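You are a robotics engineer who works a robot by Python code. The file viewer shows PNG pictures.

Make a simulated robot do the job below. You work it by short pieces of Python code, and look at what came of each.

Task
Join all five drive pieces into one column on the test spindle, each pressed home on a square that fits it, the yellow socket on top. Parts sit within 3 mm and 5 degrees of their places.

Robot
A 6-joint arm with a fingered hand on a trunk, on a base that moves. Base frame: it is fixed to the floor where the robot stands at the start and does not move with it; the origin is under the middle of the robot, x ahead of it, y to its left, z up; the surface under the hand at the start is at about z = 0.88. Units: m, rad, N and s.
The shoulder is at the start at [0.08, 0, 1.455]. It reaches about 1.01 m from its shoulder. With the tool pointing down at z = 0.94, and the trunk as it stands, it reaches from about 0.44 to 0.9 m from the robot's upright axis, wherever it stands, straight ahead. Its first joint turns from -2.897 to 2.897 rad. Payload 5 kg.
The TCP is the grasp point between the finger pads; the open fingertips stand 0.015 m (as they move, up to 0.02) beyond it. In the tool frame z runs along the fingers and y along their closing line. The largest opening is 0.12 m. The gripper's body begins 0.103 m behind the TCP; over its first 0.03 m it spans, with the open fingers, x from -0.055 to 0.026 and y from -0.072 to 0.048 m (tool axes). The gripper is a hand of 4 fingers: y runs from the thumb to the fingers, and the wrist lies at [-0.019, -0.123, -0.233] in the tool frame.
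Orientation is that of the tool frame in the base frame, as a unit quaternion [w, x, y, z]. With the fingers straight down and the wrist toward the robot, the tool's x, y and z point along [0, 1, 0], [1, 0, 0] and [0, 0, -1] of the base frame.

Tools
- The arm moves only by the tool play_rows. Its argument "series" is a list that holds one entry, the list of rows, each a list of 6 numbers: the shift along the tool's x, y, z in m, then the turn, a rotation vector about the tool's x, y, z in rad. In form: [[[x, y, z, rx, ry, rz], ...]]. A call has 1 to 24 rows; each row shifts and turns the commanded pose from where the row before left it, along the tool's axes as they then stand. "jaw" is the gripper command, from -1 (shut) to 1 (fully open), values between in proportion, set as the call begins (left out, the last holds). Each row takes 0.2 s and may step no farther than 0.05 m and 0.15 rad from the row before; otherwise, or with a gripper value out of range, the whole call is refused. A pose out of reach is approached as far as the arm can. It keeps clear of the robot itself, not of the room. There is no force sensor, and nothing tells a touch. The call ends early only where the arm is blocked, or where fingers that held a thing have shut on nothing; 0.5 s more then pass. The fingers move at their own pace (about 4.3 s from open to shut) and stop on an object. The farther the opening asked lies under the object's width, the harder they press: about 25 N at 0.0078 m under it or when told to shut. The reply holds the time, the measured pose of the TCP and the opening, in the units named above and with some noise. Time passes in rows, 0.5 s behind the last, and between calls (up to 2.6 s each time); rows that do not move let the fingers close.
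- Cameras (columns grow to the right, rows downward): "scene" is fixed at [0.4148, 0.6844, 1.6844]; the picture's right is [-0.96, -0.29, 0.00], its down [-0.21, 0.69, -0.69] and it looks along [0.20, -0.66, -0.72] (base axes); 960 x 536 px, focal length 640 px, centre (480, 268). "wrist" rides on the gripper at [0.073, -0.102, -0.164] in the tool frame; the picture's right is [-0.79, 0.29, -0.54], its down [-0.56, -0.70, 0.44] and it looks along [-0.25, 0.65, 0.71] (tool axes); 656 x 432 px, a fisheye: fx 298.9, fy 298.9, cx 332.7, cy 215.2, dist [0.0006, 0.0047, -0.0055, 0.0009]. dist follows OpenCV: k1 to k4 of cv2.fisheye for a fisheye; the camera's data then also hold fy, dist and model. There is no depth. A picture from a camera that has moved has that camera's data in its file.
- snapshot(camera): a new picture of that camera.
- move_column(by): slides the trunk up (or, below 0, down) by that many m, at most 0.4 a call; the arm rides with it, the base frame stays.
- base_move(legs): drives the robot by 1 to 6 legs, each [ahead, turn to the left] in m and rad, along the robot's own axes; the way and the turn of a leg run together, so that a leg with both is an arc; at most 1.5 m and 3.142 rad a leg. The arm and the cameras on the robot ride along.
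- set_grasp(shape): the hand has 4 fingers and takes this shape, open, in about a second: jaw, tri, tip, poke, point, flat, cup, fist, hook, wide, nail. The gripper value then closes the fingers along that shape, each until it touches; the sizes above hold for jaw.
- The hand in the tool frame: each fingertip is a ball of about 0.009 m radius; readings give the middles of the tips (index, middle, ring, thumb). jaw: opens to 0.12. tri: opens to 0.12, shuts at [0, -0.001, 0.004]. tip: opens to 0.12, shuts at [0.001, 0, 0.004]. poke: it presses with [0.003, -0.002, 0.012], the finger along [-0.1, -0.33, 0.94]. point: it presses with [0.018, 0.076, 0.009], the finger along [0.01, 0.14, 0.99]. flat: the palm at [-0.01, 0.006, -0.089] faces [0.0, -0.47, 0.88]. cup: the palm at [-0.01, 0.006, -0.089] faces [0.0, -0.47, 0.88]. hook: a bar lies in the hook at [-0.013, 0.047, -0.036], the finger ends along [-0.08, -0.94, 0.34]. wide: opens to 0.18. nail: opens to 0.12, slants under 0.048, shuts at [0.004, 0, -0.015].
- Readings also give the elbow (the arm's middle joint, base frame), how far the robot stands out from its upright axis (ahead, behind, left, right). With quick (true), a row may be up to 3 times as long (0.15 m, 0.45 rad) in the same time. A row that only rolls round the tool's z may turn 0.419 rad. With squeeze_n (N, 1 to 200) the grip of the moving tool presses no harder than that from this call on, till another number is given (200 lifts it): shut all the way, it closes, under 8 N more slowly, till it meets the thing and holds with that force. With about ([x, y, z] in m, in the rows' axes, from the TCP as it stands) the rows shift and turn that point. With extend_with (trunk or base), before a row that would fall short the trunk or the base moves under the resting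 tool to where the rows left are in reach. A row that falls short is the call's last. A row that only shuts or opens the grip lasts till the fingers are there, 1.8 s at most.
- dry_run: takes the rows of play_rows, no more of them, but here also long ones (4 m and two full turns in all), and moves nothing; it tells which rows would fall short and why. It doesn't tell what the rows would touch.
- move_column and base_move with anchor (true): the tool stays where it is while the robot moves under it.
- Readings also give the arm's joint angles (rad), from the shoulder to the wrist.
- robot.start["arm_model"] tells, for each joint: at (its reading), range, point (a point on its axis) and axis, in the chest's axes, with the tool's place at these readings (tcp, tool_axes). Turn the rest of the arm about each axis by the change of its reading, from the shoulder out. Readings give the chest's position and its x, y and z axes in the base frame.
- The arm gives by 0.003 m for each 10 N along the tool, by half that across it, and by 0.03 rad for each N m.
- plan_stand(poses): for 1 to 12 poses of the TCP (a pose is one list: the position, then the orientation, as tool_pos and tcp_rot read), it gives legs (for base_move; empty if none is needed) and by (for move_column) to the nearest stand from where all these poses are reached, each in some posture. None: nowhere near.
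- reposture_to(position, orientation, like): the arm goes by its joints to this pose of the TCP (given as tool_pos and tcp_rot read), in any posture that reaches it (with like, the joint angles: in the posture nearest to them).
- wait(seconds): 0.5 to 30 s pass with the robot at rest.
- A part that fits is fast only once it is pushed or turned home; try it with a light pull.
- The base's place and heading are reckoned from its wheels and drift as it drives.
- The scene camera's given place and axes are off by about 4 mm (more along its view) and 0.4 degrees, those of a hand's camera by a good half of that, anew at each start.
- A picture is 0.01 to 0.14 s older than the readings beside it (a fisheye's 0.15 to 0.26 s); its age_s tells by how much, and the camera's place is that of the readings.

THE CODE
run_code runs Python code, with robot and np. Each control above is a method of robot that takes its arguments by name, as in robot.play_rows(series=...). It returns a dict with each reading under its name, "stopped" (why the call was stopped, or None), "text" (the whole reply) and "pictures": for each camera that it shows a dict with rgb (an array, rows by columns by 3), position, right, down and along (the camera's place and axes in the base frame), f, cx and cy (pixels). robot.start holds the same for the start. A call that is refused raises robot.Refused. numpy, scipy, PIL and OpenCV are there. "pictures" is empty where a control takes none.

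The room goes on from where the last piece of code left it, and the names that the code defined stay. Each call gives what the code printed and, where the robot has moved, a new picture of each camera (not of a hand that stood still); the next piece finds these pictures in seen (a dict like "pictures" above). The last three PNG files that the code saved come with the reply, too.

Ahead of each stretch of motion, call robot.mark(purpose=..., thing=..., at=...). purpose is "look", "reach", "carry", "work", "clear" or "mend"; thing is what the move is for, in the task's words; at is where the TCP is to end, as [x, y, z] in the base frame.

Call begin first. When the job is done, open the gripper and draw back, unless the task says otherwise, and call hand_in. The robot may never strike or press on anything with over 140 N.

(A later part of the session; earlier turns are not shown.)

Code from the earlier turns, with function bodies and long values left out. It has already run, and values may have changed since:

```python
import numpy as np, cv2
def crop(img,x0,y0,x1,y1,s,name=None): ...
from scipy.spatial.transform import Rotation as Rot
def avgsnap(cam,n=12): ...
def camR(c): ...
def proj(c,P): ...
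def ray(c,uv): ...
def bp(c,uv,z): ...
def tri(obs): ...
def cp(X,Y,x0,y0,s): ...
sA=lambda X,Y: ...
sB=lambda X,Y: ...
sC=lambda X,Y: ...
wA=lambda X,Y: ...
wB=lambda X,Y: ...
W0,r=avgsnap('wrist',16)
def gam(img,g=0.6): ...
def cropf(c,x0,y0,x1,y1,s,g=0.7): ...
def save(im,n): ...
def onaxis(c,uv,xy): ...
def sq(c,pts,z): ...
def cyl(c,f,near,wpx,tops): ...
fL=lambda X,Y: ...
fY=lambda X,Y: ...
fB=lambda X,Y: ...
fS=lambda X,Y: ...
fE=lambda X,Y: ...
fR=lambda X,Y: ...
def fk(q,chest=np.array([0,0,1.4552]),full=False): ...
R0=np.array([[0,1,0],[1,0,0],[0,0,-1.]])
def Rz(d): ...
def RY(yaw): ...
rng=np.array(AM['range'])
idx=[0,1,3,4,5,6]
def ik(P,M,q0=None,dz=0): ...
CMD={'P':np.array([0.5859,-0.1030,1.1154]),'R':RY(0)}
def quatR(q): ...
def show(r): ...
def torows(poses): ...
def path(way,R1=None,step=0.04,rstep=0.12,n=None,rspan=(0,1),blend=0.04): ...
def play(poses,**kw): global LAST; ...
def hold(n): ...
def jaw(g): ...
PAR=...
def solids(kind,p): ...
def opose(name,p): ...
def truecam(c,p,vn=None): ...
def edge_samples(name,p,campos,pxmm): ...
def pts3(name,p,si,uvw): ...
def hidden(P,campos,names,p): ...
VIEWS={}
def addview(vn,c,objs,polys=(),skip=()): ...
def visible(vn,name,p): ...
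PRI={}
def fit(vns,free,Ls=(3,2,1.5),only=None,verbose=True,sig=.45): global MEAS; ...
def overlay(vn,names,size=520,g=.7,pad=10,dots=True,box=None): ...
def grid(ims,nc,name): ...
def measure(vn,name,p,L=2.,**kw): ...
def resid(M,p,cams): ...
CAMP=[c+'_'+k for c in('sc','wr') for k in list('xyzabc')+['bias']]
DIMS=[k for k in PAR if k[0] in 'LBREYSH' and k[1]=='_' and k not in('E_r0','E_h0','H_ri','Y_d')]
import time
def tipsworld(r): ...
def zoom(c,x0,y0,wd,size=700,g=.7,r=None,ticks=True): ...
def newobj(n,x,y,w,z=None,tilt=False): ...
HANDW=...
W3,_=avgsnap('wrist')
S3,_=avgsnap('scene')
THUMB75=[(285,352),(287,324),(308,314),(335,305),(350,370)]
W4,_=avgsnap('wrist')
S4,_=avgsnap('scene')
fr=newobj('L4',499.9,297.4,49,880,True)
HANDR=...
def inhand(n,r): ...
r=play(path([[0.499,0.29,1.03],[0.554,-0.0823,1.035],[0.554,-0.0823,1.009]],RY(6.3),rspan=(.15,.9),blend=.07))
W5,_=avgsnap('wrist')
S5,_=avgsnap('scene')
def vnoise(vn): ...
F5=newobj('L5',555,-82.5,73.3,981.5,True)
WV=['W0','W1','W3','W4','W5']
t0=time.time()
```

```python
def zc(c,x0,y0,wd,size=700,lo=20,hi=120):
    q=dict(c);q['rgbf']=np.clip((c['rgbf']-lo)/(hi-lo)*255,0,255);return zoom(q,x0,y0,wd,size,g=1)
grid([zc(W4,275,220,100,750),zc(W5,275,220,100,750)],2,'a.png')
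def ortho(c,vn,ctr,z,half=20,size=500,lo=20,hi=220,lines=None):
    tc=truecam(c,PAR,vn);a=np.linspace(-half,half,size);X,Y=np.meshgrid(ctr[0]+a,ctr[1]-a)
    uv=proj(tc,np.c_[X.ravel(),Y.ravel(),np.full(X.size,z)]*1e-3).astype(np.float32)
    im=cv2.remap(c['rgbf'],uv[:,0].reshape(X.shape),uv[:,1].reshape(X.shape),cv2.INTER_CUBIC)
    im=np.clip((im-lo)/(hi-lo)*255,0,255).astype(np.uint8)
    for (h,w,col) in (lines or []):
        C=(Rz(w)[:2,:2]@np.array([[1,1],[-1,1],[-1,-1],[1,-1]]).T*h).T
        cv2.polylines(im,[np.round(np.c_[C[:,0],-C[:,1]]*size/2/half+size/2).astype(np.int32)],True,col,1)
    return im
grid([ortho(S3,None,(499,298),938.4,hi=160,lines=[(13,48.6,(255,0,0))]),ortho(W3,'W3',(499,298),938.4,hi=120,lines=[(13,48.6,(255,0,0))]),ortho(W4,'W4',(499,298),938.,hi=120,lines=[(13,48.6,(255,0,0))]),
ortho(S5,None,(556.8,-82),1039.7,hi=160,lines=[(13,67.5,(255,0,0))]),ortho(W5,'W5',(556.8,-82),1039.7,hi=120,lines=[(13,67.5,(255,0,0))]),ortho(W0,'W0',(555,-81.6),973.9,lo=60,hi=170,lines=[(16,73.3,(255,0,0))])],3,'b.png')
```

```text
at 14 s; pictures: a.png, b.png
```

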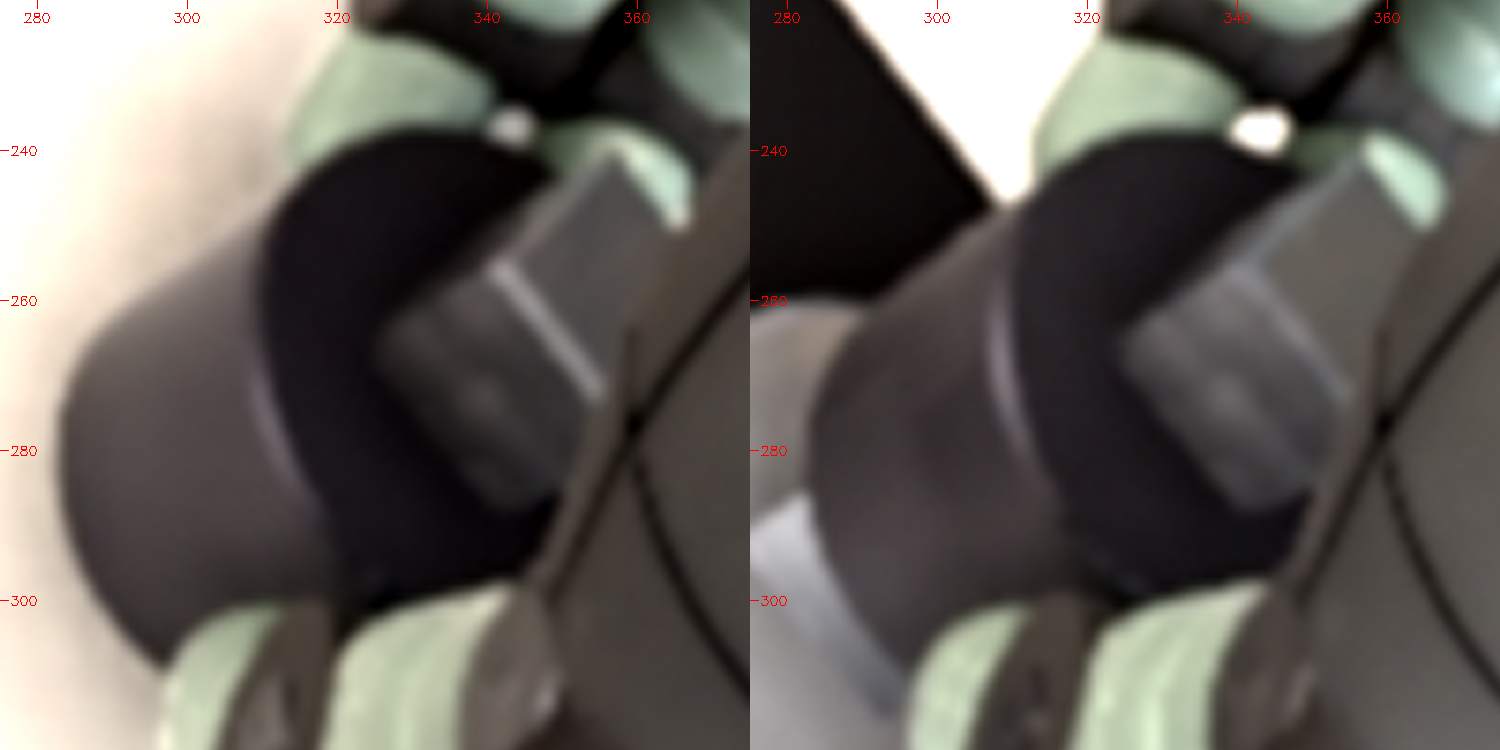

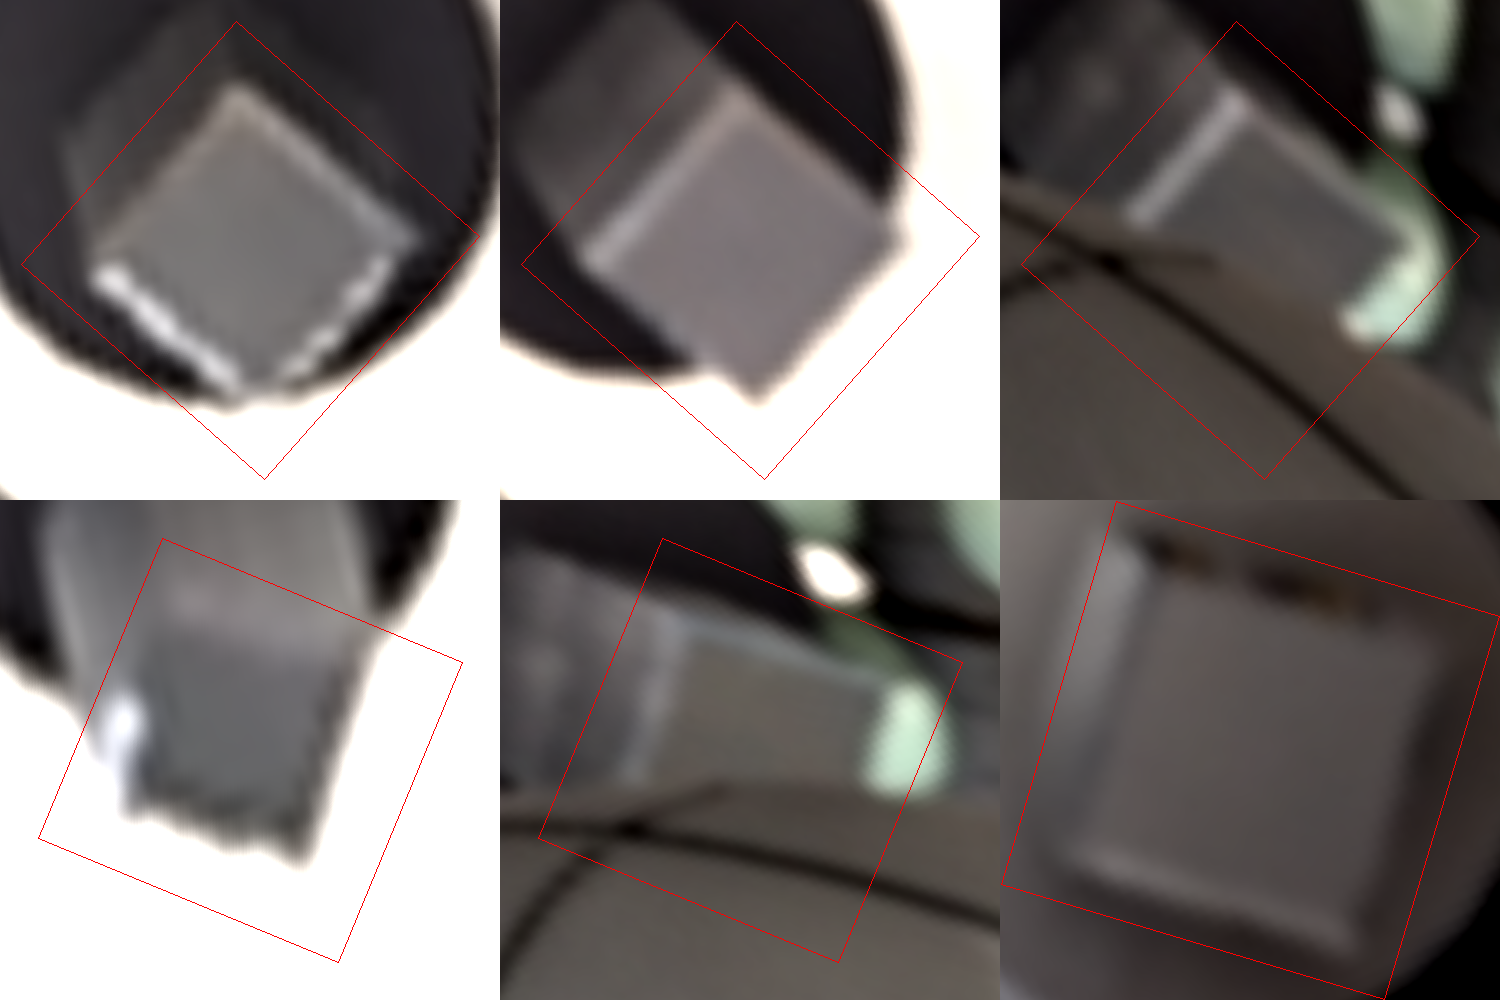

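```python
def transfer(n0,v0,n1,v1):
    a=truecam(VIEWS[v0]['c'],PAR,v0);b=truecam(VIEWS[v1]['c'],PAR,v1);D=camR(b).T@camR(a)
    O,T,w=opose(n0,PAR);O1=b['position']*1e3+D@(O-a['position']*1e3);M=D@T@Rz(w)
    ax=np.cross([0,0,1],M[:,2]);T1=Rot.from_rotvec(ax).as_matrix();N=T1.T@M
    PAR.update({n1+'_x':O1[0],n1+'_y':O1[1],n1+'_z':O1[2],n1+'_tx':np.degrees(ax[0]),n1+'_ty':np.degrees(ax[1]),n1+'_w':np.degrees(np.arctan2(N[1,0],N[0,0]))})
    pp(n1)
def pp(n): print(n,{k:round(float(PAR[n+'_'+k]),2) for k in('x','y','z','w','tx','ty') if n+'_'+k in PAR})
transfer('L3','W4','L5','W5');transfer('L4','W4','L5','W5')
fit(['S5','W5'],['L5_x','L5_y','L5_z'],Ls=(2,1.5),only=['L5'])
transfer('L4','W4','L5','W5');fit(['S5'],['L5_x','L5_y'],Ls=(2,1.5),only=['L5'])
print(PAR['S_x'],PAR['S_y'])
grid([overlay('S5',['L5','S'],750,box=(495,190,80)),overlay('W5',['L5','S'],750,box=(140,190,240))],2,'a.png')
```

```text
L5 {'x': 555.44, 'y': -81.9, 'z': 983.05, 'w': 72.93, 'tx': 0.16, 'ty': 0.36}
L5 {'x': 555.52, 'y': -82.25, 'z': 982.31, 'w': 73.64, 'tx': 0.17, 'ty': 0.58}
L5_x=556.12±0.16, L5_y=-82.41±0.10, L5_z=980.89±0.20
S5/L5:100,0.28 W5/L5:137,0.35
L5 {'x': 555.52, 'y': -82.25, 'z': 982.31, 'w': 73.64, 'tx': 0.17, 'ty': 0.58}
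L5_x=555.05±0.17, L5_y=-80.21±0.21
S5/L5:105,0.23
555.0102717661754 -81.59332672614764
at 14 s; pictures: a.png
```

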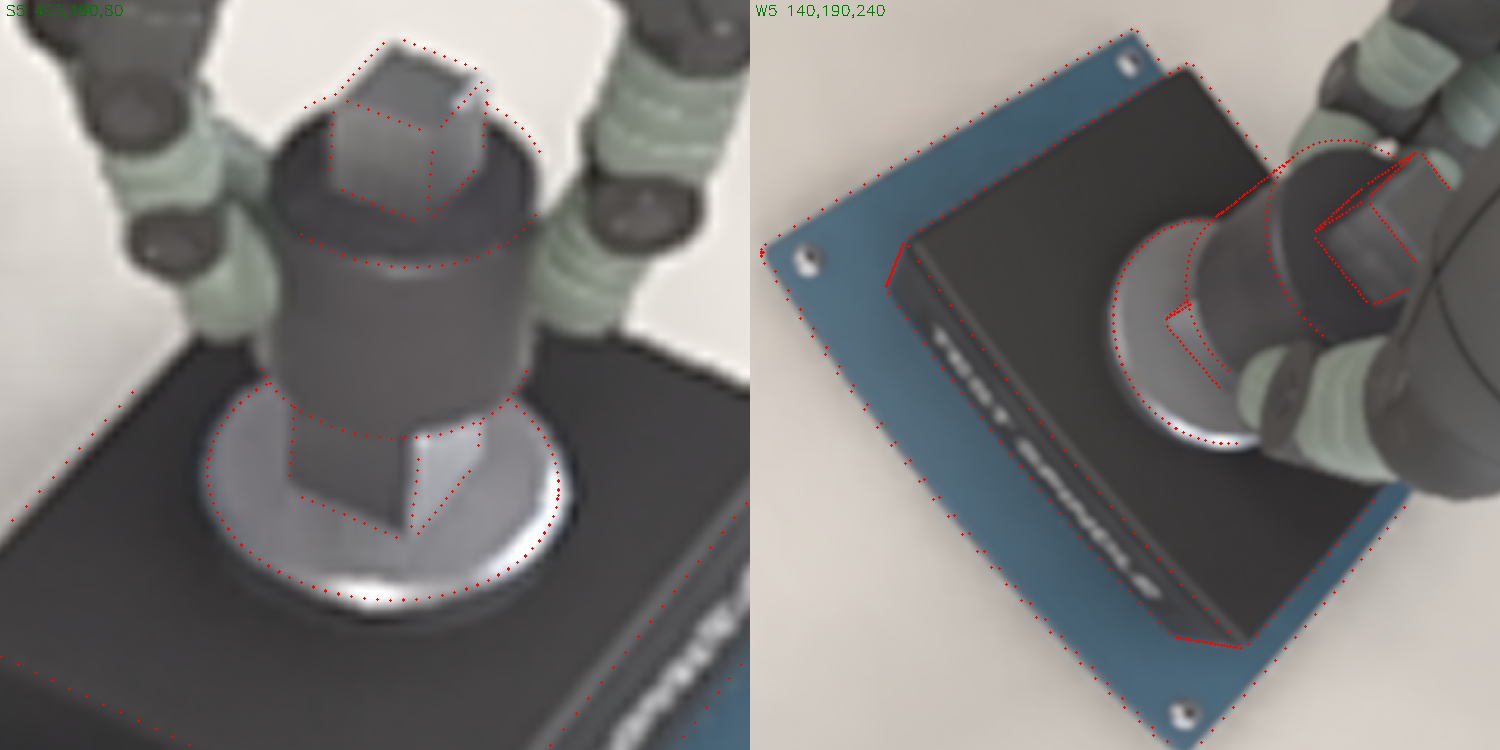

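```python
def rel(dx=0,dy=0,dz=0): return CMD['P']+np.array([dx,dy,dz])*1e-3
robot.mark(purpose='work',thing='large reducer onto the test spindle',at=[0.553,-0.082,0.975])
r=play(path([rel(-.6,.6,-3),rel(-.6,.6,-14)],n=5,blend=.002))
```

```text
t 15.4 pos [ 0.5528 -0.0829  0.9953] err mm [-0.6 -1.2  0.3] roterr deg [-0.17  0.15 -0.14] gap 0.0362 stopped None
   tips [[0.0121, 0.0261, 0.0054], [-0.0115, 0.0269, 0.0037], [-0.0333, -0.006, -0.078], [0.0007, -0.0325, 0.0031]] q [0.312, 0.098, 0.0, 2.124, 0.246, -1.62, -0.332] chest [0.0013, -0.0015, 1.4549]
at 15 s; pictures: scene, wrist
```

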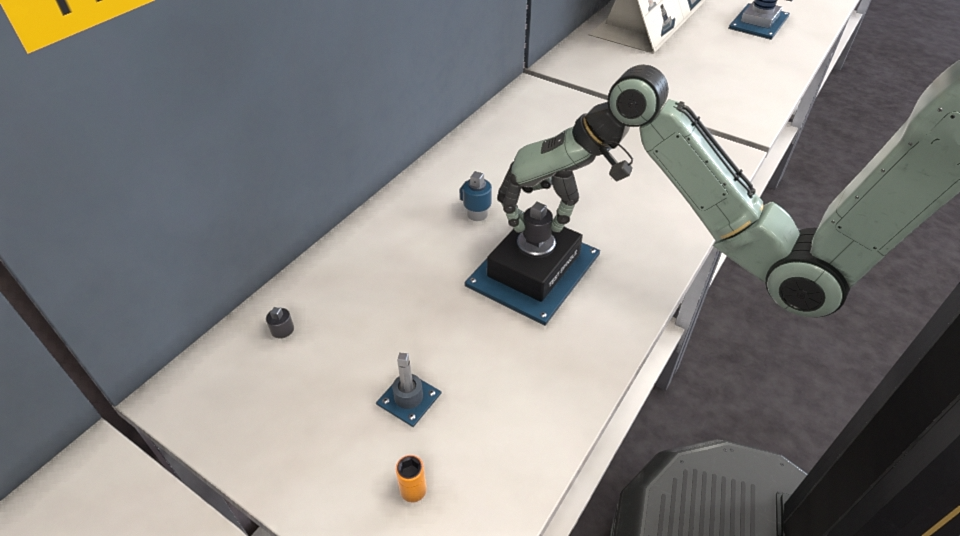

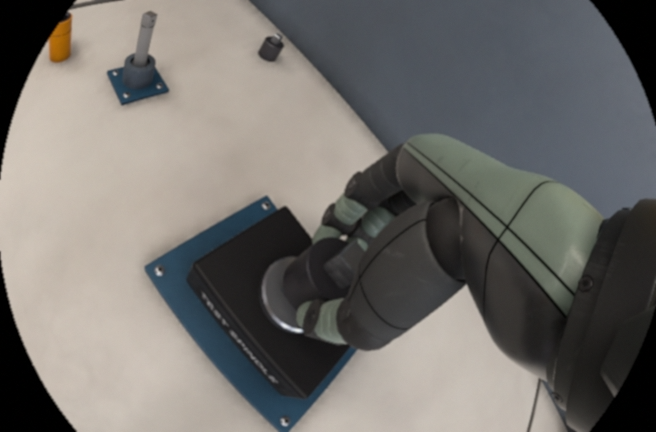

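```python
NV=[5]
def imshift(a,b,box):
    x0,y0,x1,y1=box;A=np.log(a['rgbf'].mean(2)+10).astype(np.float32);B=np.log(b['rgbf'].mean(2)+10).astype(np.float32)
    M=np.array([[1,0,x0],[0,1,y0]],np.float32)
    try: cc,M=cv2.findTransformECC(A[y0:y1,x0:x1],B,M,cv2.MOTION_TRANSLATION,(3,100,1e-6),None,1)
    except Exception as e: return None
    return (M[:,2]-[x0,y0]).round(2),round(cc,3)
def look(objs,polys,skip=[('E',0),('E',1,0),('S',2,0)],n=8):
    NV[0]+=1;k=NV[0];W,_=avgsnap('wrist',n);S,_=avgsnap('scene',n);globals()[f'W{k}']=W;globals()[f'S{k}']=S
    addview(f'W{k}',W,objs,polys=polys,skip=skip);fit([f'W{k}'],vnoise(f'W{k}'),Ls=(3,2,1.5),verbose=False)
    print('view',k,vtcp(f'W{k}'));return W,S
# nominal mount from the start reading
_R=camR(W0);_Rt=quatR(robot.start['tcp_rot']);MOUNT=(_R@_Rt,_R@(np.array(robot.start['tool_pos'])-W0['position']))
def vtcp(vn):
    c=truecam(VIEWS[vn]['c'],{**PAR,**{'wr_'+k:0 for k in 'xyzabc'}},vn);R=camR(c)
    return ((c['position']+R.T@MOUNT[1])*1e3).round(2),np.degrees(Rot.from_matrix(R.T@MOUNT[0]@R0.T).as_rotvec()).round(2)
HELDL=[(280,280),(286,262),(310,245),(330,234),(370,240),(340,310),(297,312),(285,298)]
print(vtcp('W5'))
W,S=look(['S','R','E','H'],[HANDR,HELDL]);print(imshift(W5,W,(312,245,352,295)),imshift(S5,S,(528,195,550,222)))
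grid([zoom(W,240,200,160),zoom(S,495,185,80)],2,'a.png')
```

```text
(array([ 552.62,  -83.71, 1009.5 ]), array([0.1 , 0.26, 6.24]))
view 6 (array([552.86, -82.79, 997.14]), array([-0.17,  0.11,  6.15]))
(array([-0.47, -0.49]), 0.982) (array([-0.41,  6.25]), 0.984)
at 15 s; pictures: a.png
```

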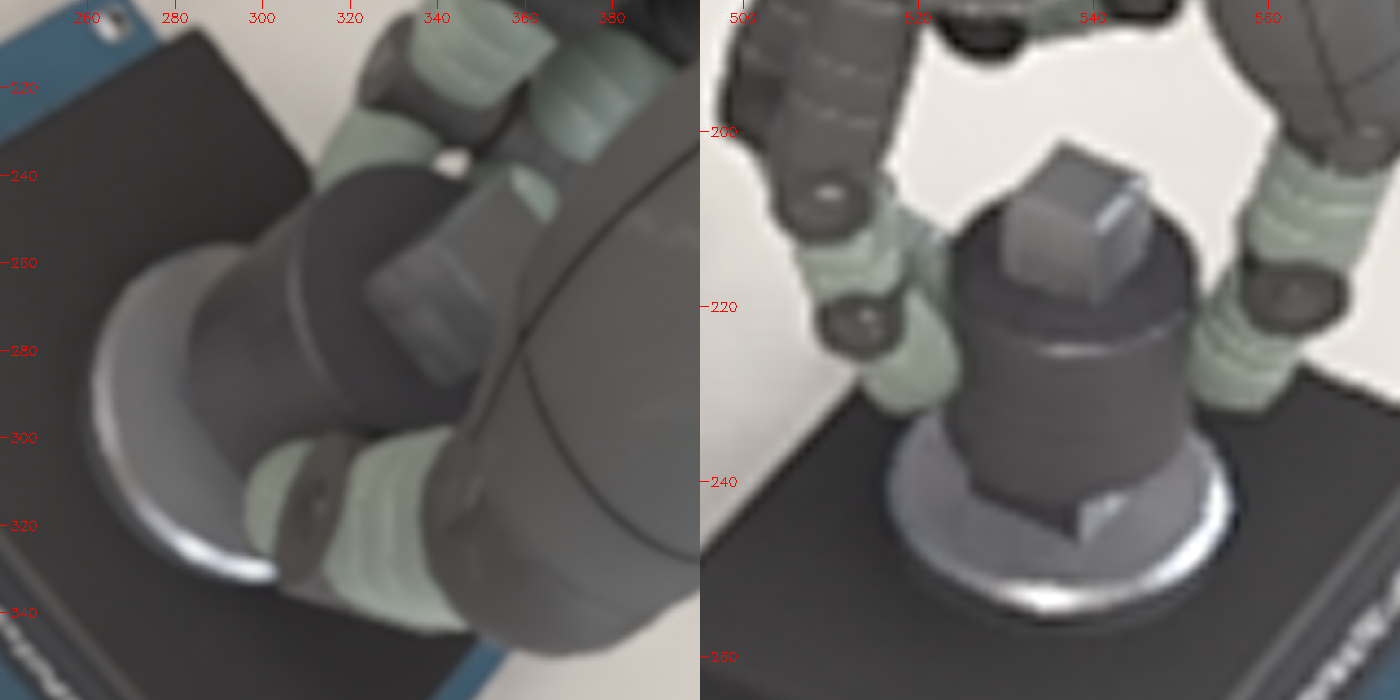

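```python
r=play(path([rel(0,0,-26)],n=7))
W,S=look(['S','R','E','H'],[HANDR,HELDL]);print(imshift(W5,W,(312,245,352,295)))
grid([zoom(W,240,200,160),zoom(S,495,190,80)],2,'a.png')
```

```text
t 17.0 pos [ 0.5539 -0.0828  0.9767] err mm [ 0.5 -1.1  7.7] roterr deg [-0.14 -0.33 -0.06] gap 0.0367 stopped None
   tips [[0.0121, 0.0261, 0.0054], [-0.0115, 0.0269, 0.0037], [-0.0333, -0.006, -0.078], [0.0007, -0.0325, 0.0031]] q [0.314, 0.072, 0.0, 2.089, 0.248, -1.555, -0.349] chest [-0.0015, -0.0005, 1.4549]
view 7 (array([552.96, -83.18, 977.27]), array([-0.19, -0.21,  6.16]))
(array([1.4 , 0.09]), 0.972)
at 17 s; pictures: scene, wrist, a.png
```

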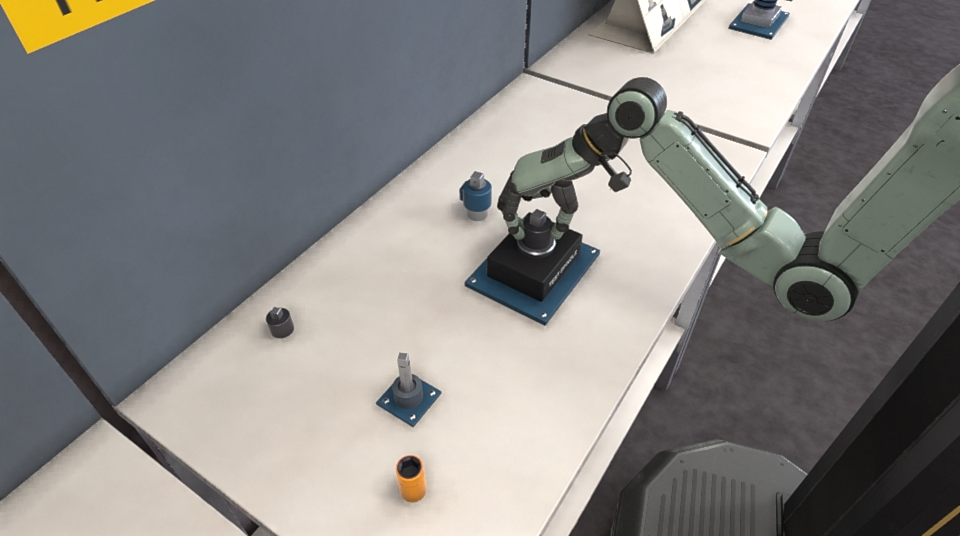

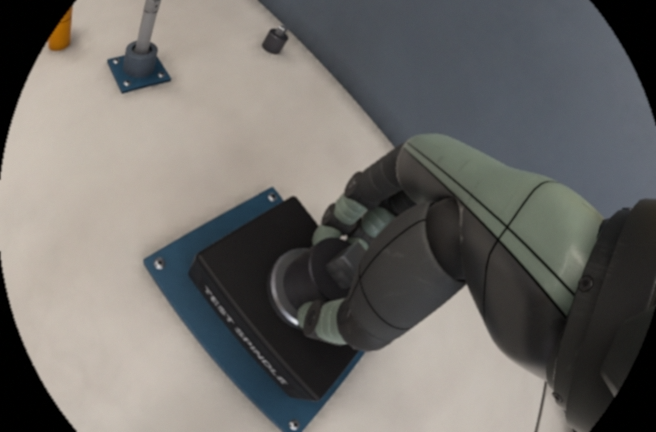

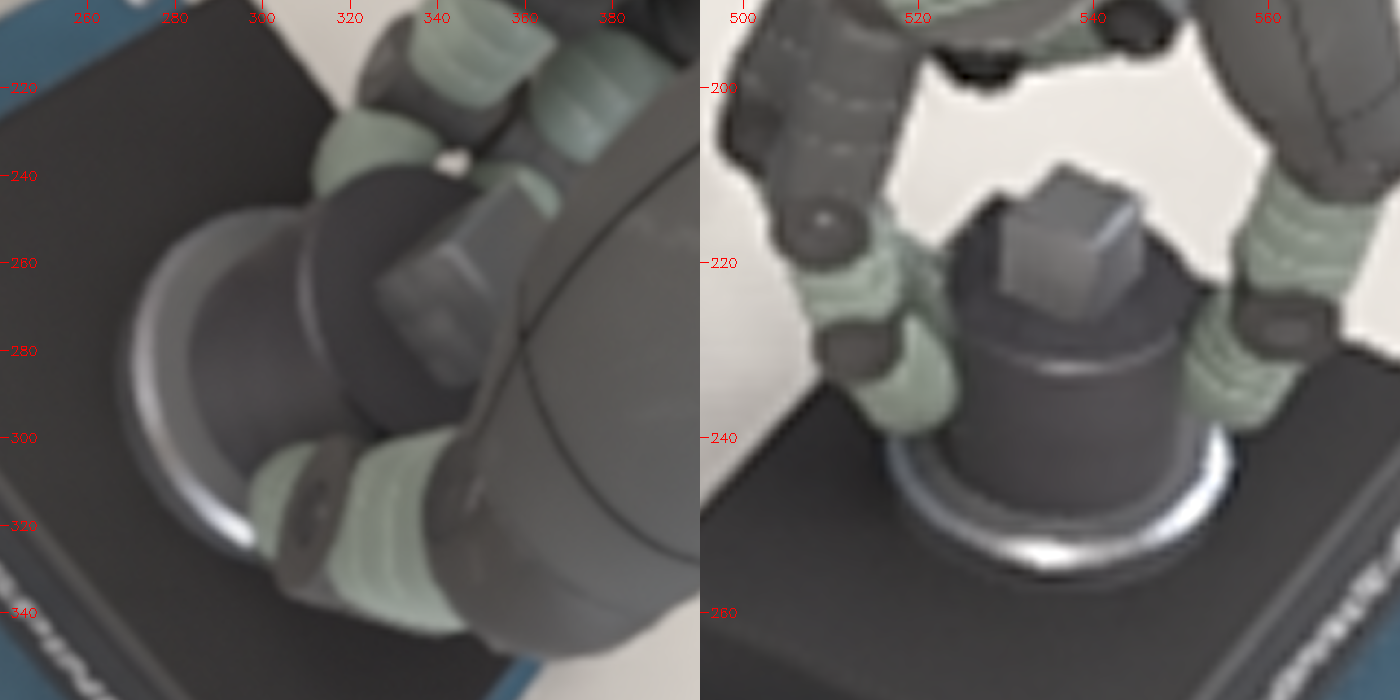

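```python
def seatfit(n,k,z,spolys,wpolys,others=('S',),free=('z',),w=73.4):
    newobj(n,PAR['S_x'],PAR['S_y'],w,z,True)
    addview(f'W{k}',globals()[f'W{k}'],[n,*others],polys=wpolys);addview(f'S{k}',globals()[f'S{k}'],[n,*others],polys=spolys)
    for v in([f'W{k}'],[f'S{k}'],[f'W{k}',f'S{k}']): fit(v,[n+'_'+f for f in (free if len(v)==2 else 'z')],Ls=(2.5,1.5),only=[n])
SP=[[(495,190),(527,205),(527,240),(510,240)],[(549,222),(556,200),(580,190),(575,240),(549,240)]]
seatfit('L7',7,950,SP,[HANDR])
r=play(path([rel(0,0,-6)],n=3))
W,S=look(['S','R','E','H'],[HANDR,HELDL]);print(imshift(W7,W,(312,245,352,295)),imshift(S7,S,(527,206,549,236)))
seatfit('L8',8,950,SP,[HANDR])
grid([overlay('W8',['L8'],700,box=(250,210,130)),overlay('S8',['L8'],700,box=(495,190,80))],2,'a.png')
```

```text
L7_z=951.76±0.11
W7/L7:136,0.63
L7_z=952.16±0.19
S7/L7:99,0.21
L7_z=951.83±0.10
W7/L7:135,0.62 S7/L7:99,0.27
t 17.8 pos [ 0.5536 -0.0832  0.9763] err mm [ 0.2 -1.5 13.3] roterr deg [-0.14 -0.49 -0.14] gap 0.0375 stopped None
   tips [[0.0121, 0.0261, 0.0054], [-0.0115, 0.0269, 0.0037], [-0.0333, -0.006, -0.078], [0.0007, -0.0325, 0.0031]] q [0.314, 0.072, 0.0, 2.086, 0.248, -1.548, -0.351] chest [-0.0037, -0.0004, 1.4562]
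view 8 (array([552.81, -83.15, 976.84]), array([-0.3 , -0.42,  6.17]))
(array([ 0.47, -0.41]), 0.992) (array([-0.02, -0.01]), 0.999)
L8_z=951.78±0.12
W8/L8:138,0.51
L8_z=952.14±0.19
S8/L8:99,0.23
L8_z=951.86±0.11
W8/L8:137,0.54 S8/L8:99,0.26
at 18 s; pictures: scene, wrist, a.png
```

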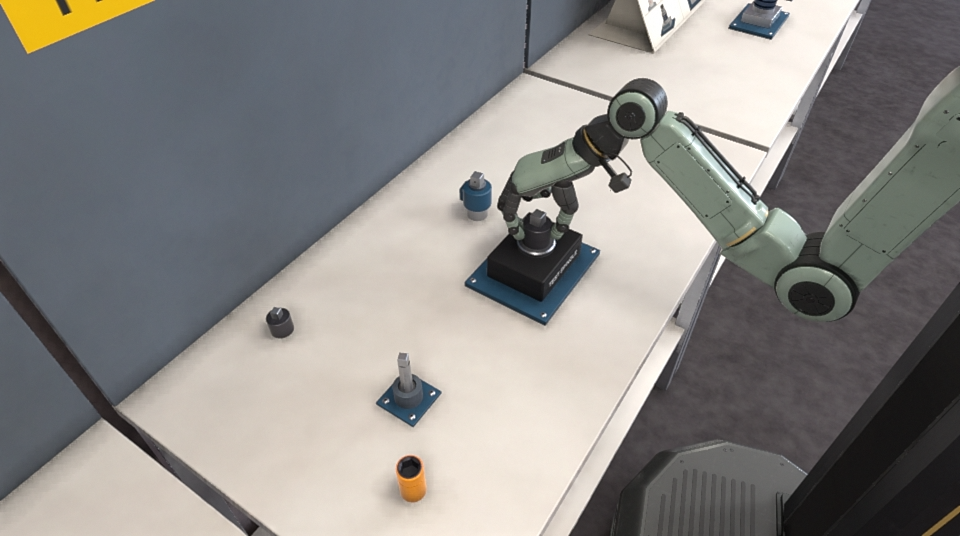

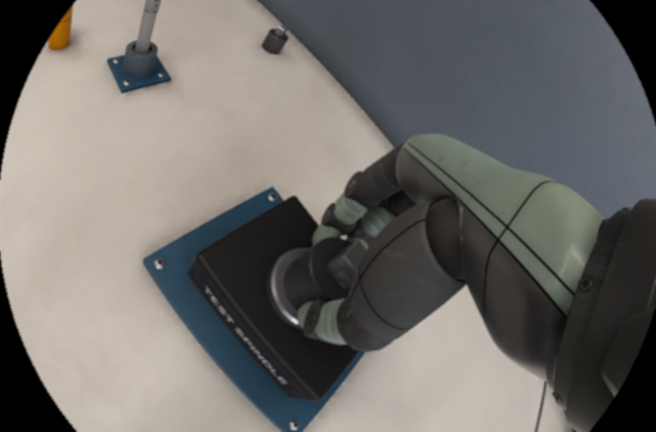

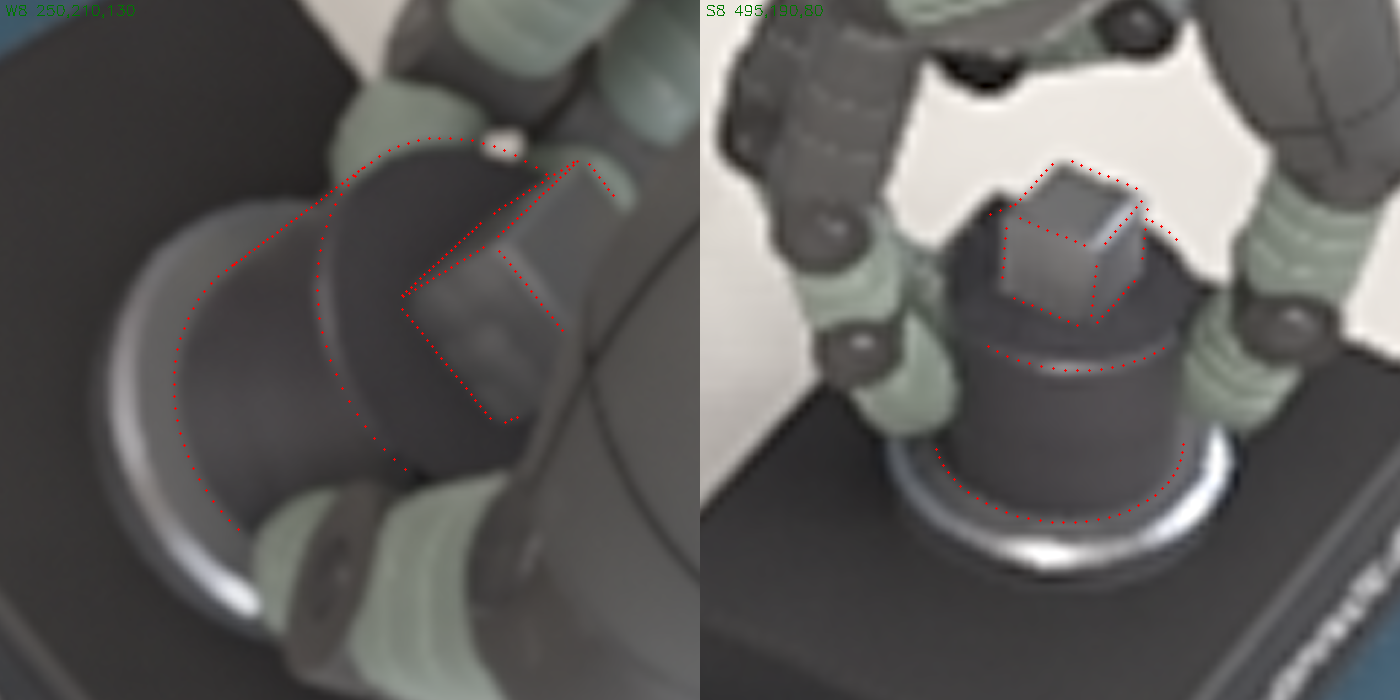

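```python
robot.mark(purpose='work',thing='light pull on the large reducer',at=[0.553,-0.082,0.978])
r=play(path([rel(0,0,19)],n=5))
W,S=look(['S','R','E','H'],[HANDR,HELDL]);print(imshift(W8,W,(312,245,352,295)),imshift(S8,S,(527,206,549,236)))
```

```text
t 19.0 pos [ 0.5539 -0.0823  0.9785] err mm [ 0.5 -0.6 -3.5] roterr deg [-0.01  0.16  0.02] gap 0.0361 stopped None
   tips [[0.0121, 0.0261, 0.0054], [-0.0122, 0.0261, 0.0051], [-0.0333, -0.006, -0.078], [0.0007, -0.0325, 0.0031]] q [0.314, 0.075, 0.0, 2.098, 0.248, -1.573, -0.346] chest [0.0025, -0.0013, 1.454]
view 9 (array([552.78, -83.1 , 977.95]), array([-0.11,  0.16,  6.19]))
(array([-1.01,  0.92]), 0.987) (array([0.06, 0.02]), 0.998)
at 19 s; pictures: scene, wrist
```

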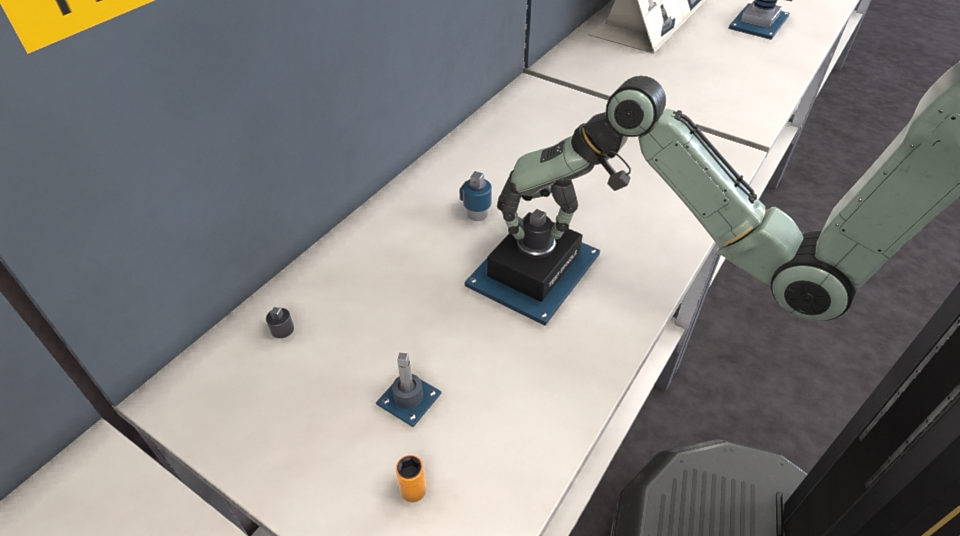

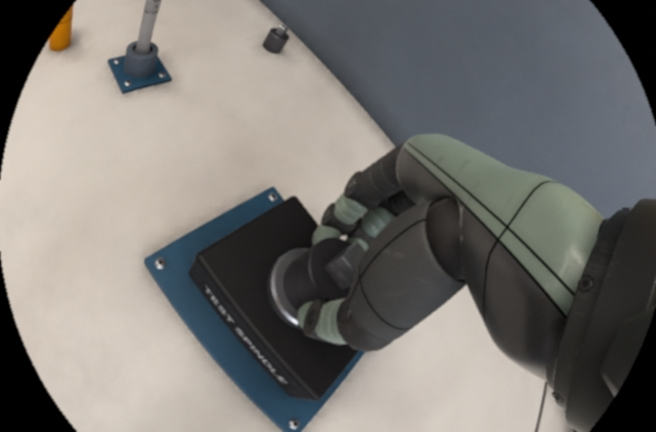

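```python
def chk(poses,dz=0):
    q=np.array(LAST['joint angles']);worst=0;m=9
    for p,M in poses:
        q,e=ik(p,M,q,dz);worst=max(worst,e);m=min(m,np.min(np.minimum(q-rng[:,0],rng[:,1]-q)[idx]))
    print('ik worst',round(worst,4),'margin',round(m,3),'last q',q.round(2));return worst
robot.mark(purpose='clear',thing='large reducer (first drive piece)',at=[0.553,-0.082,0.979])
r=play(path([rel(0,0,-3)],n=1)+[(rel(0,0,-3),CMD['R'])]*4,jaw=jaw(0.08))
print(r['text'])
```

```text
t 20.5 pos [ 0.5513 -0.0815  0.9781] err mm [-2.1  0.2 -0.9] roterr deg [-0.01  0.16  0.02] gap 0.0771 stopped None
   tips [[0.0108, 0.0481, 0.0043], [-0.0115, 0.0476, 0.0046], [-0.033, -0.0081, -0.0672], [-0.0003, -0.05, 0.0033]] q [0.312, 0.073, 0.0, 2.096, 0.246, -1.571, -0.344] chest [-0.0003, 0.0003, 1.4551]
time: 20.5
tool_pos: [0.5513, -0.0815, 0.9781]
tcp_rot: [-0.001, 0.667, 0.745, -0.001]
finger_gap: 0.0771
shape: tri
fingertips: [[0.0108, 0.0481, 0.0043], [-0.0115, 0.0476, 0.0046], [-0.033, -0.0081, -0.0672], [-0.0003, -0.05, 0.0033]]
joint angles: [0.312, 0.073, 0.0, 2.096, 0.246, -1.571, -0.344]
elbow: [0.1451, -0.0225, 1.0531]
joints allow a turn about the tool's z of: [1.571, -1.047]
trunk travel left (down, up): [-0.734, 0.106]
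robot x, y, heading: [0.0021, 0.0, -0.003]
stands out: [0.639, 0.296, 0.338, 0.338]
chest position: [-0.0003, 0.0003, 1.4551]
chest axes: [[1.0, 0.0001, 0.0], [-0.0001, 1.0, 0.0], [0.0, 0.0, 1.0]]
at 20 s; pictures: scene, wrist
```

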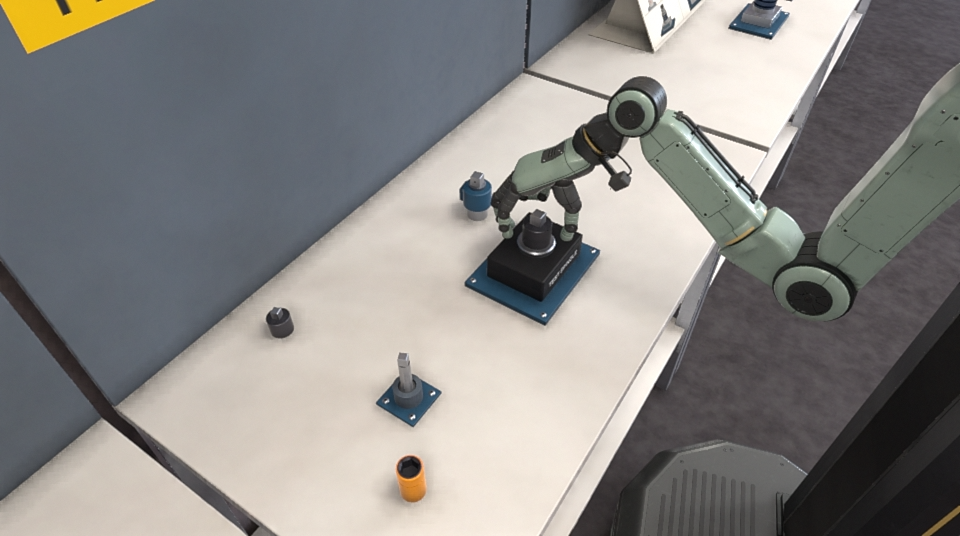

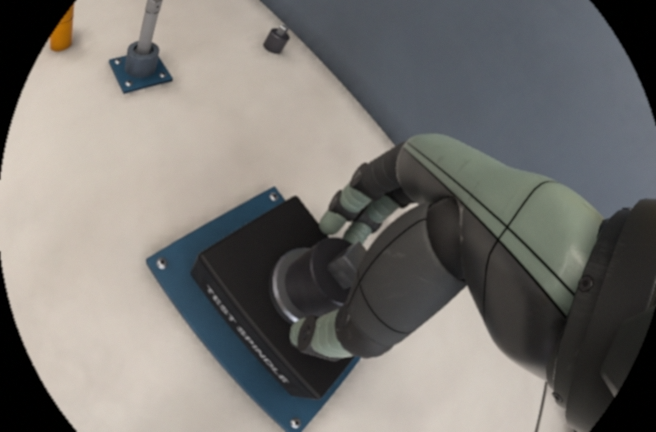

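```python
W,S=look(['S','R','E','H'],[HANDW,THUMB75,HELDL]);print(imshift(S9,S,(529,206,547,236)))
ps=path([[0.555,-0.083,1.05],[0.6945,-0.1935,1.05],[0.6945,-0.1935,0.998]],RY(-72),rspan=(.08,.9),blend=.045,n=16)
chk(ps)
print(np.abs(np.array(torows(ps))).max(0))
robot.mark(purpose='reach',thing='blue adapter (second drive piece)',at=[0.693,-0.1935,0.936])
r=play(ps)
W11,_=avgsnap('wrist');S11,_=avgsnap('scene');NV[0]=11
grid([zoom(W11,220,180,200,r=r),zoom(S11,440,130,140,r=r)],2,'a.png')
```

```text
view 10 (array([551.43, -82.18, 978.23]), array([-0.1 ,  0.19,  6.13]))
(array([-0.11, -0.04]), 0.993)
ik worst 0.0 margin 0.28 last q [ 0.15  0.53  0.    1.47 -0.57 -1.66  0.96]
[0.0085 0.0195 0.0195 0.     0.     0.119 ]
t 24.1 pos [ 0.6942 -0.1938  0.9971] err mm [-0.3 -0.3 -0.9] roterr deg [0.11 0.02 0.06] gap 0.0807 stopped None
   tips [[0.0108, 0.0481, 0.0043], [-0.0113, 0.049, 0.0052], [-0.0329, -0.0082, -0.0641], [0.0, -0.0509, 0.0041]] q [0.148, 0.531, 0.0, 1.473, -0.571, -1.665, 0.953] chest [-0.0001, 0.0004, 1.4551]
at 24 s; pictures: scene, wrist, a.png
```

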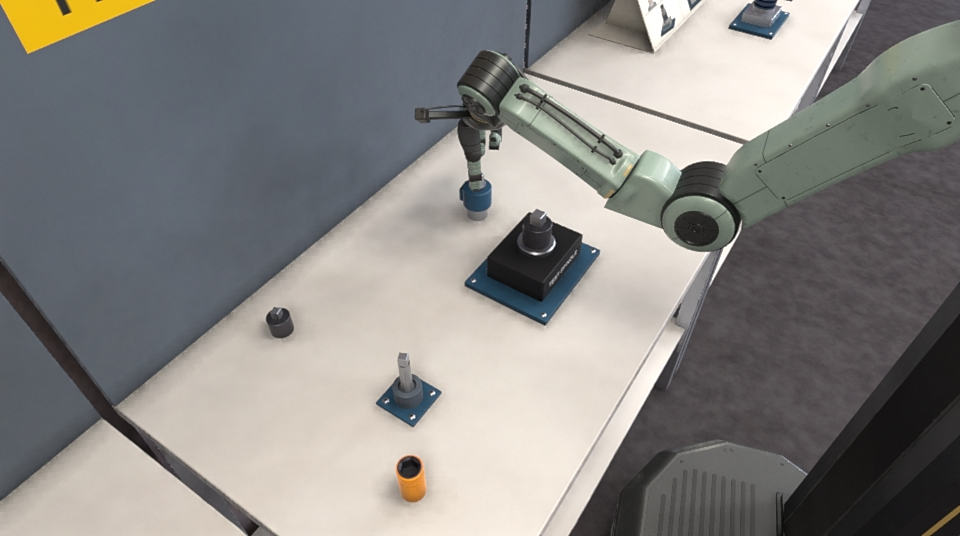

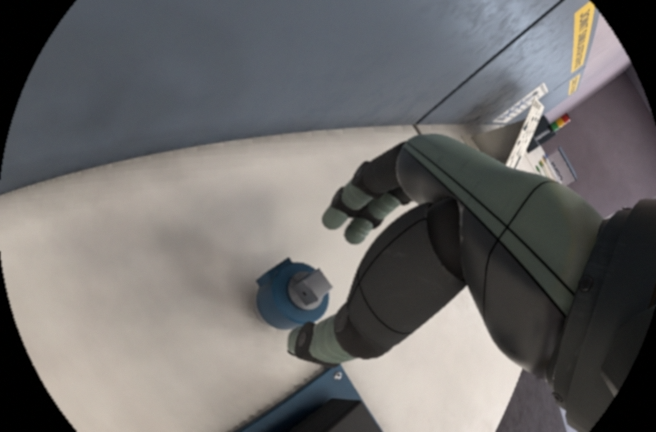

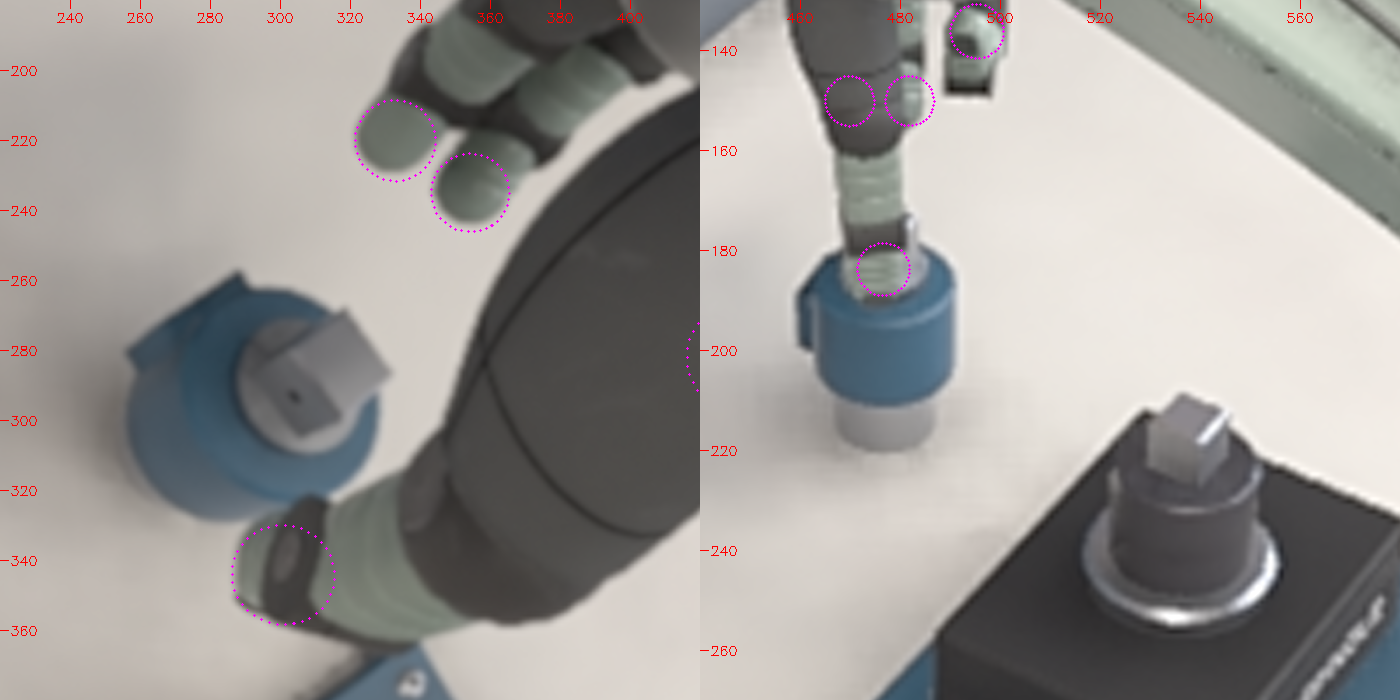

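```python
_solids0=solids
PAR.update(B_lo=31,B_lw=13,B_l0=37,B_l1=63)
def solids(kind,p):
    S=_solids0(kind,p)
    if kind=='B': S=S+[('box',6,p['B_lw'],p['B_l0'],p['B_l1'],-90)]
    return S
def soff(kind,p,n):
    o=np.zeros(n)
    if kind=='B': o[4]=p['B_lo']-6
    return o
def pts3(name,p,si,uvw):
    O,T,w=opose(name,p);S=solids(name[0],p);A=np.array([s[1:] for s in S],float)[si]
    ang=np.radians(np.array([0 if s[0]=='cyl' else w+s[5] for s in S]))[si]
    x=uvw[:,0]*A[:,0]+soff(name[0],p,len(S))[si];y=uvw[:,1]*A[:,1]
    return (O+np.c_[x*np.cos(ang)-y*np.sin(ang),x*np.sin(ang)+y*np.cos(ang),A[:,2]+uvw[:,2]*(A[:,3]-A[:,2])]@T.T)*1e-3
def hidden(P,campos,names,p):
    d=campos-P;d/=np.linalg.norm(d,axis=1)[:,None];ts=np.r_[np.arange(.3,6,.4),np.arange(6,150,1.5)]
    Q=P[:,None]*1e3+d[:,None]*ts[None,:,None];H=np.zeros(len(P),bool);e=.12
    for n in names:
        O,T,w=opose(n,p);Lq=(Q-O)@T;S=solids(n[0],p)
        for (ty,hx,hy,z0,z1,dy),ox in zip(S,soff(n[0],p,len(S))):
            inz=(Lq[...,2]>z0+e)&(Lq[...,2]<z1-e)
            if ty=='cyl': H|=(inz&(np.hypot(Lq[...,0],Lq[...,1])<hx-e)).any(1)
            elif ty=='box':
                M=Lq@Rz(w+dy);H|=(inz&(abs(M[...,0]-ox)<hx-e)&(abs(M[...,1])<hy-e)).any(1)
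    return H
for k in('B_lo','B_lw','B_l0','B_l1'): DIMS.append(k);PRI[k]=(PAR[k],3)
PAR['B_r3']=14.5;PAR['B_h']=75
THUMB80=[(283,352),(286,326),(306,317),(335,305),(350,370)]
addview('W11',W11,['B','S'],polys=[HANDW[:7]+[(465,290),(420,328),(350,368)],THUMB80],skip=[('B',0)])
FC=newobj('Lc',PAR['S_x'],PAR['S_y'],73.4,951.8,True)[:4]
addview('S11',S11,['Lc','S'],skip=[('S',0),('S',1),('S',2)])
addview('W10',W10,['Lc','S','R','E','H'],polys=[HANDW,THUMB80,[(320,225),(325,237),(345,240),(365,250),(370,225)]],skip=[('E',0),('E',1,0),('S',2,0)])
fit(['W11'],vnoise('W11'),Ls=(4,3,2),verbose=2)
WV=['W0','W1','W3','W4','W10','W11']
EXTRA=FC+['L3_x','L3_y','L3_w']+['L4_'+k for k in('x','y','z','w')]
fit(['S0','S3','S4','S11']+WV,CAMP+['zt']+DIMS+sum([vnoise(v) for v in WV],[])+EXTRA,Ls=(3,2,1.5),sig=.8,verbose=2)
grid([overlay('W11',['B'],520),overlay('S0',['B'],520),ortho(W11,'W11',(PAR['B_x'],PAR['B_y']),PAR['zt']+PAR['B_h']+PAR['B_s'],size=520,hi=160,lines=[(13,PAR['B_w'],(255,0,0))]),overlay('W10',['Lc'],520),overlay('S11',['Lc'],520),overlay('W11',['S'],520)],3,'a.png')
```

```text
W11_nx=-1.80±0.30, W11_ny=0.14±0.25, W11_nz=-2.38±0.28, W11_na=-0.23±0.06, W11_nb=-0.25±0.07, W11_nc=0.03±0.05
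W11/B:174,0.45 W11/S:84,0.33
sc_x=-2.41±1.46, sc_y=-0.59±1.84, sc_z=-9.45±1.86, sc_a=-0.03±0.08, sc_b=0.06±0.07, sc_c=0.01±0.07, sc_bias=0.82±0.10, wr_x=-0.05±1.20, wr_y=2.80±1.09, wr_z=0.24±1.43, wr_a=-0.01±0.07, wr_b=0.02±0.07, wr_c=0.15±0.07, wr_bias=1.31±0.14, zt=879.42±1.90, L_r=23.97±0.09, L_h=38.68±0.31, L_a=9.52±0.07, L_s=19.82±0.23, B_r1=19.72±0.37, B_h1=29.52±0.61, B_r2=26.84±0.19, B_h2=67.69±0.53, B_r3=15.75±0.19, B_h=75.73±0.58, B_a=9.59±0.15, B_s=18.93±0.54, R_r=18.73±0.16, R_h=33.59±0.39, R_a=6.29±0.25, R_s=13.41±0.70, E_r=8.51±0.10, E_h=85.14±1.56, E_a=6.38±0.12, E_s=14.35±1.56, Y_r=16.48±0.09, Y_h=64.33±0.25, Y_x=11.60±0.22, S_px=79.68±0.17, S_py=99.52±0.19, S_ph=11.92±0.38, S_bx=53.88±0.15, S_by=68.70±0.18, S_bh=61.01±0.41, S_r=31.43±0.11, S_d0=69.70±0.43, S_h=69.80±0.38, S_a=12.45±0.24, S_s=24.57±0.51, S_dy=0.97±1.61, H_p=34.65±0.18, H_ph=5.53±0.32, H_r=21.05±0.13, H_h=35.37±0.29, L_x=522.84±0.80, L_y=295.51±0.78, L_w=45.39±1.27, B_x=690.02±0.69, B_y=-195.02±0.69, B_w=82.36±0.63, R_x=908.51±0.97, R_y=165.02±0.83, R_w=2.18±2.63, E_x=665.83±0.80, E_y=226.79±0.77, E_w=9.68±2.48, Y_px=609.01±0.86, Y_py=356.05±0.81, Y_w=40.16±2.72, S_x=551.78±0.68, S_y=-82.63±0.64, S_w=-16.66±0.10, H_x=665.76±0.81, H_y=226.96±0.75, H_w=-16.69±0.36, B_lo=30.96±0.21, B_lw=13.79±0.65, B_l0=35.93±1.60, B_l1=62.59±1.17, W0_nx=0.11±0.40, W0_ny=-0.01±0.40, W0_nz=-0.10±0.36, W0_na=0.06±0.06, W0_nb=-0.07±0.06, W0_nc=-0.07±0.06, W1_nx=0.25±0.36, W1_ny=0.66±0.35, W1_nz=0.08±0.35, W1_na=-0.06±0.06, W1_nb=0.02±0.06, W1_nc=0.03±0.06, W3_nx=0.56±0.35, W3_ny=-0.65±0.35, W3_nz=-0.13±0.35, W3_na=0.13±0.06, W3_nb=0.08±0.07, W3_nc=0.05±0.07, W4_nx=-0.55±0.35, W4_ny=0.06±0.35, W4_nz=0.33±0.37, W4_na=-0.06±0.06, W4_nb=-0.01±0.07, W4_nc=0.10±0.07, W10_nx=-0.17±0.37, W10_ny=-0.02±0.39, W10_nz=-0.03±0.36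, W10_na=-0.05±0.06, W10_nb=0.01±0.07, W10_nc=-0.05±0.06, W11_nx=-0.20±0.47, W11_ny=0.06±0.48, W11_nz=-0.14±0.47, W11_na=-0.02±0.09, W11_nb=-0.03±0.09, W11_nc=-0.03±0.08, Lc_x=552.19±0.70, Lc_y=-83.25±0.70, Lc_w=73.80±1.72, Lc_z=951.44±1.92, L3_x=496.00±0.80, L3_y=297.85±0.79, L3_w=48.46±1.19, L4_x=495.81±0.82, L4_y=297.64±0.82, L4_z=878.98±1.96, L4_w=48.87±1.66
S0/L:178,0.13 S0/B:158,0.09 S0/R:106,0.09 S0/E:62,0.17 S0/Y:147,0.35 S0/S:528,0.14 S0/H:120,0.10 S3/L3:181,0.10 S4/L4:127,0.15 S11/Lc:142,0.20 W0/L:24,0.31 W0/B:113,0.20 W0/R:81,0.10 W0/E:52,0.17 W0/Y:30,0.42 W0/S:498,0.16 W0/H:75,0.12 W1/L:172,0.14 W1/R:78,0.12 W1/Y:171,0.23 W1/S:141,0.23 W1/H:29,0.08 W3/L3:192,0.11 W3/R:65,0.09 W3/Y:182,0.27 W3/E:55,0.12 W3/H:62,0.12 W4/L4:115,0.18 W4/R:58,0.12 W4/Y:190,0.32 W4/E:60,0.09 W4/H:93,0.14 W10/Lc:113,0.21 W10/S:257,0.12 W10/R:85,0.13 W10/E:46,0.07 W10/H:173,0.10 W11/B:219,0.11 W11/S:80,0.25
at 24 s; pictures: a.png
```

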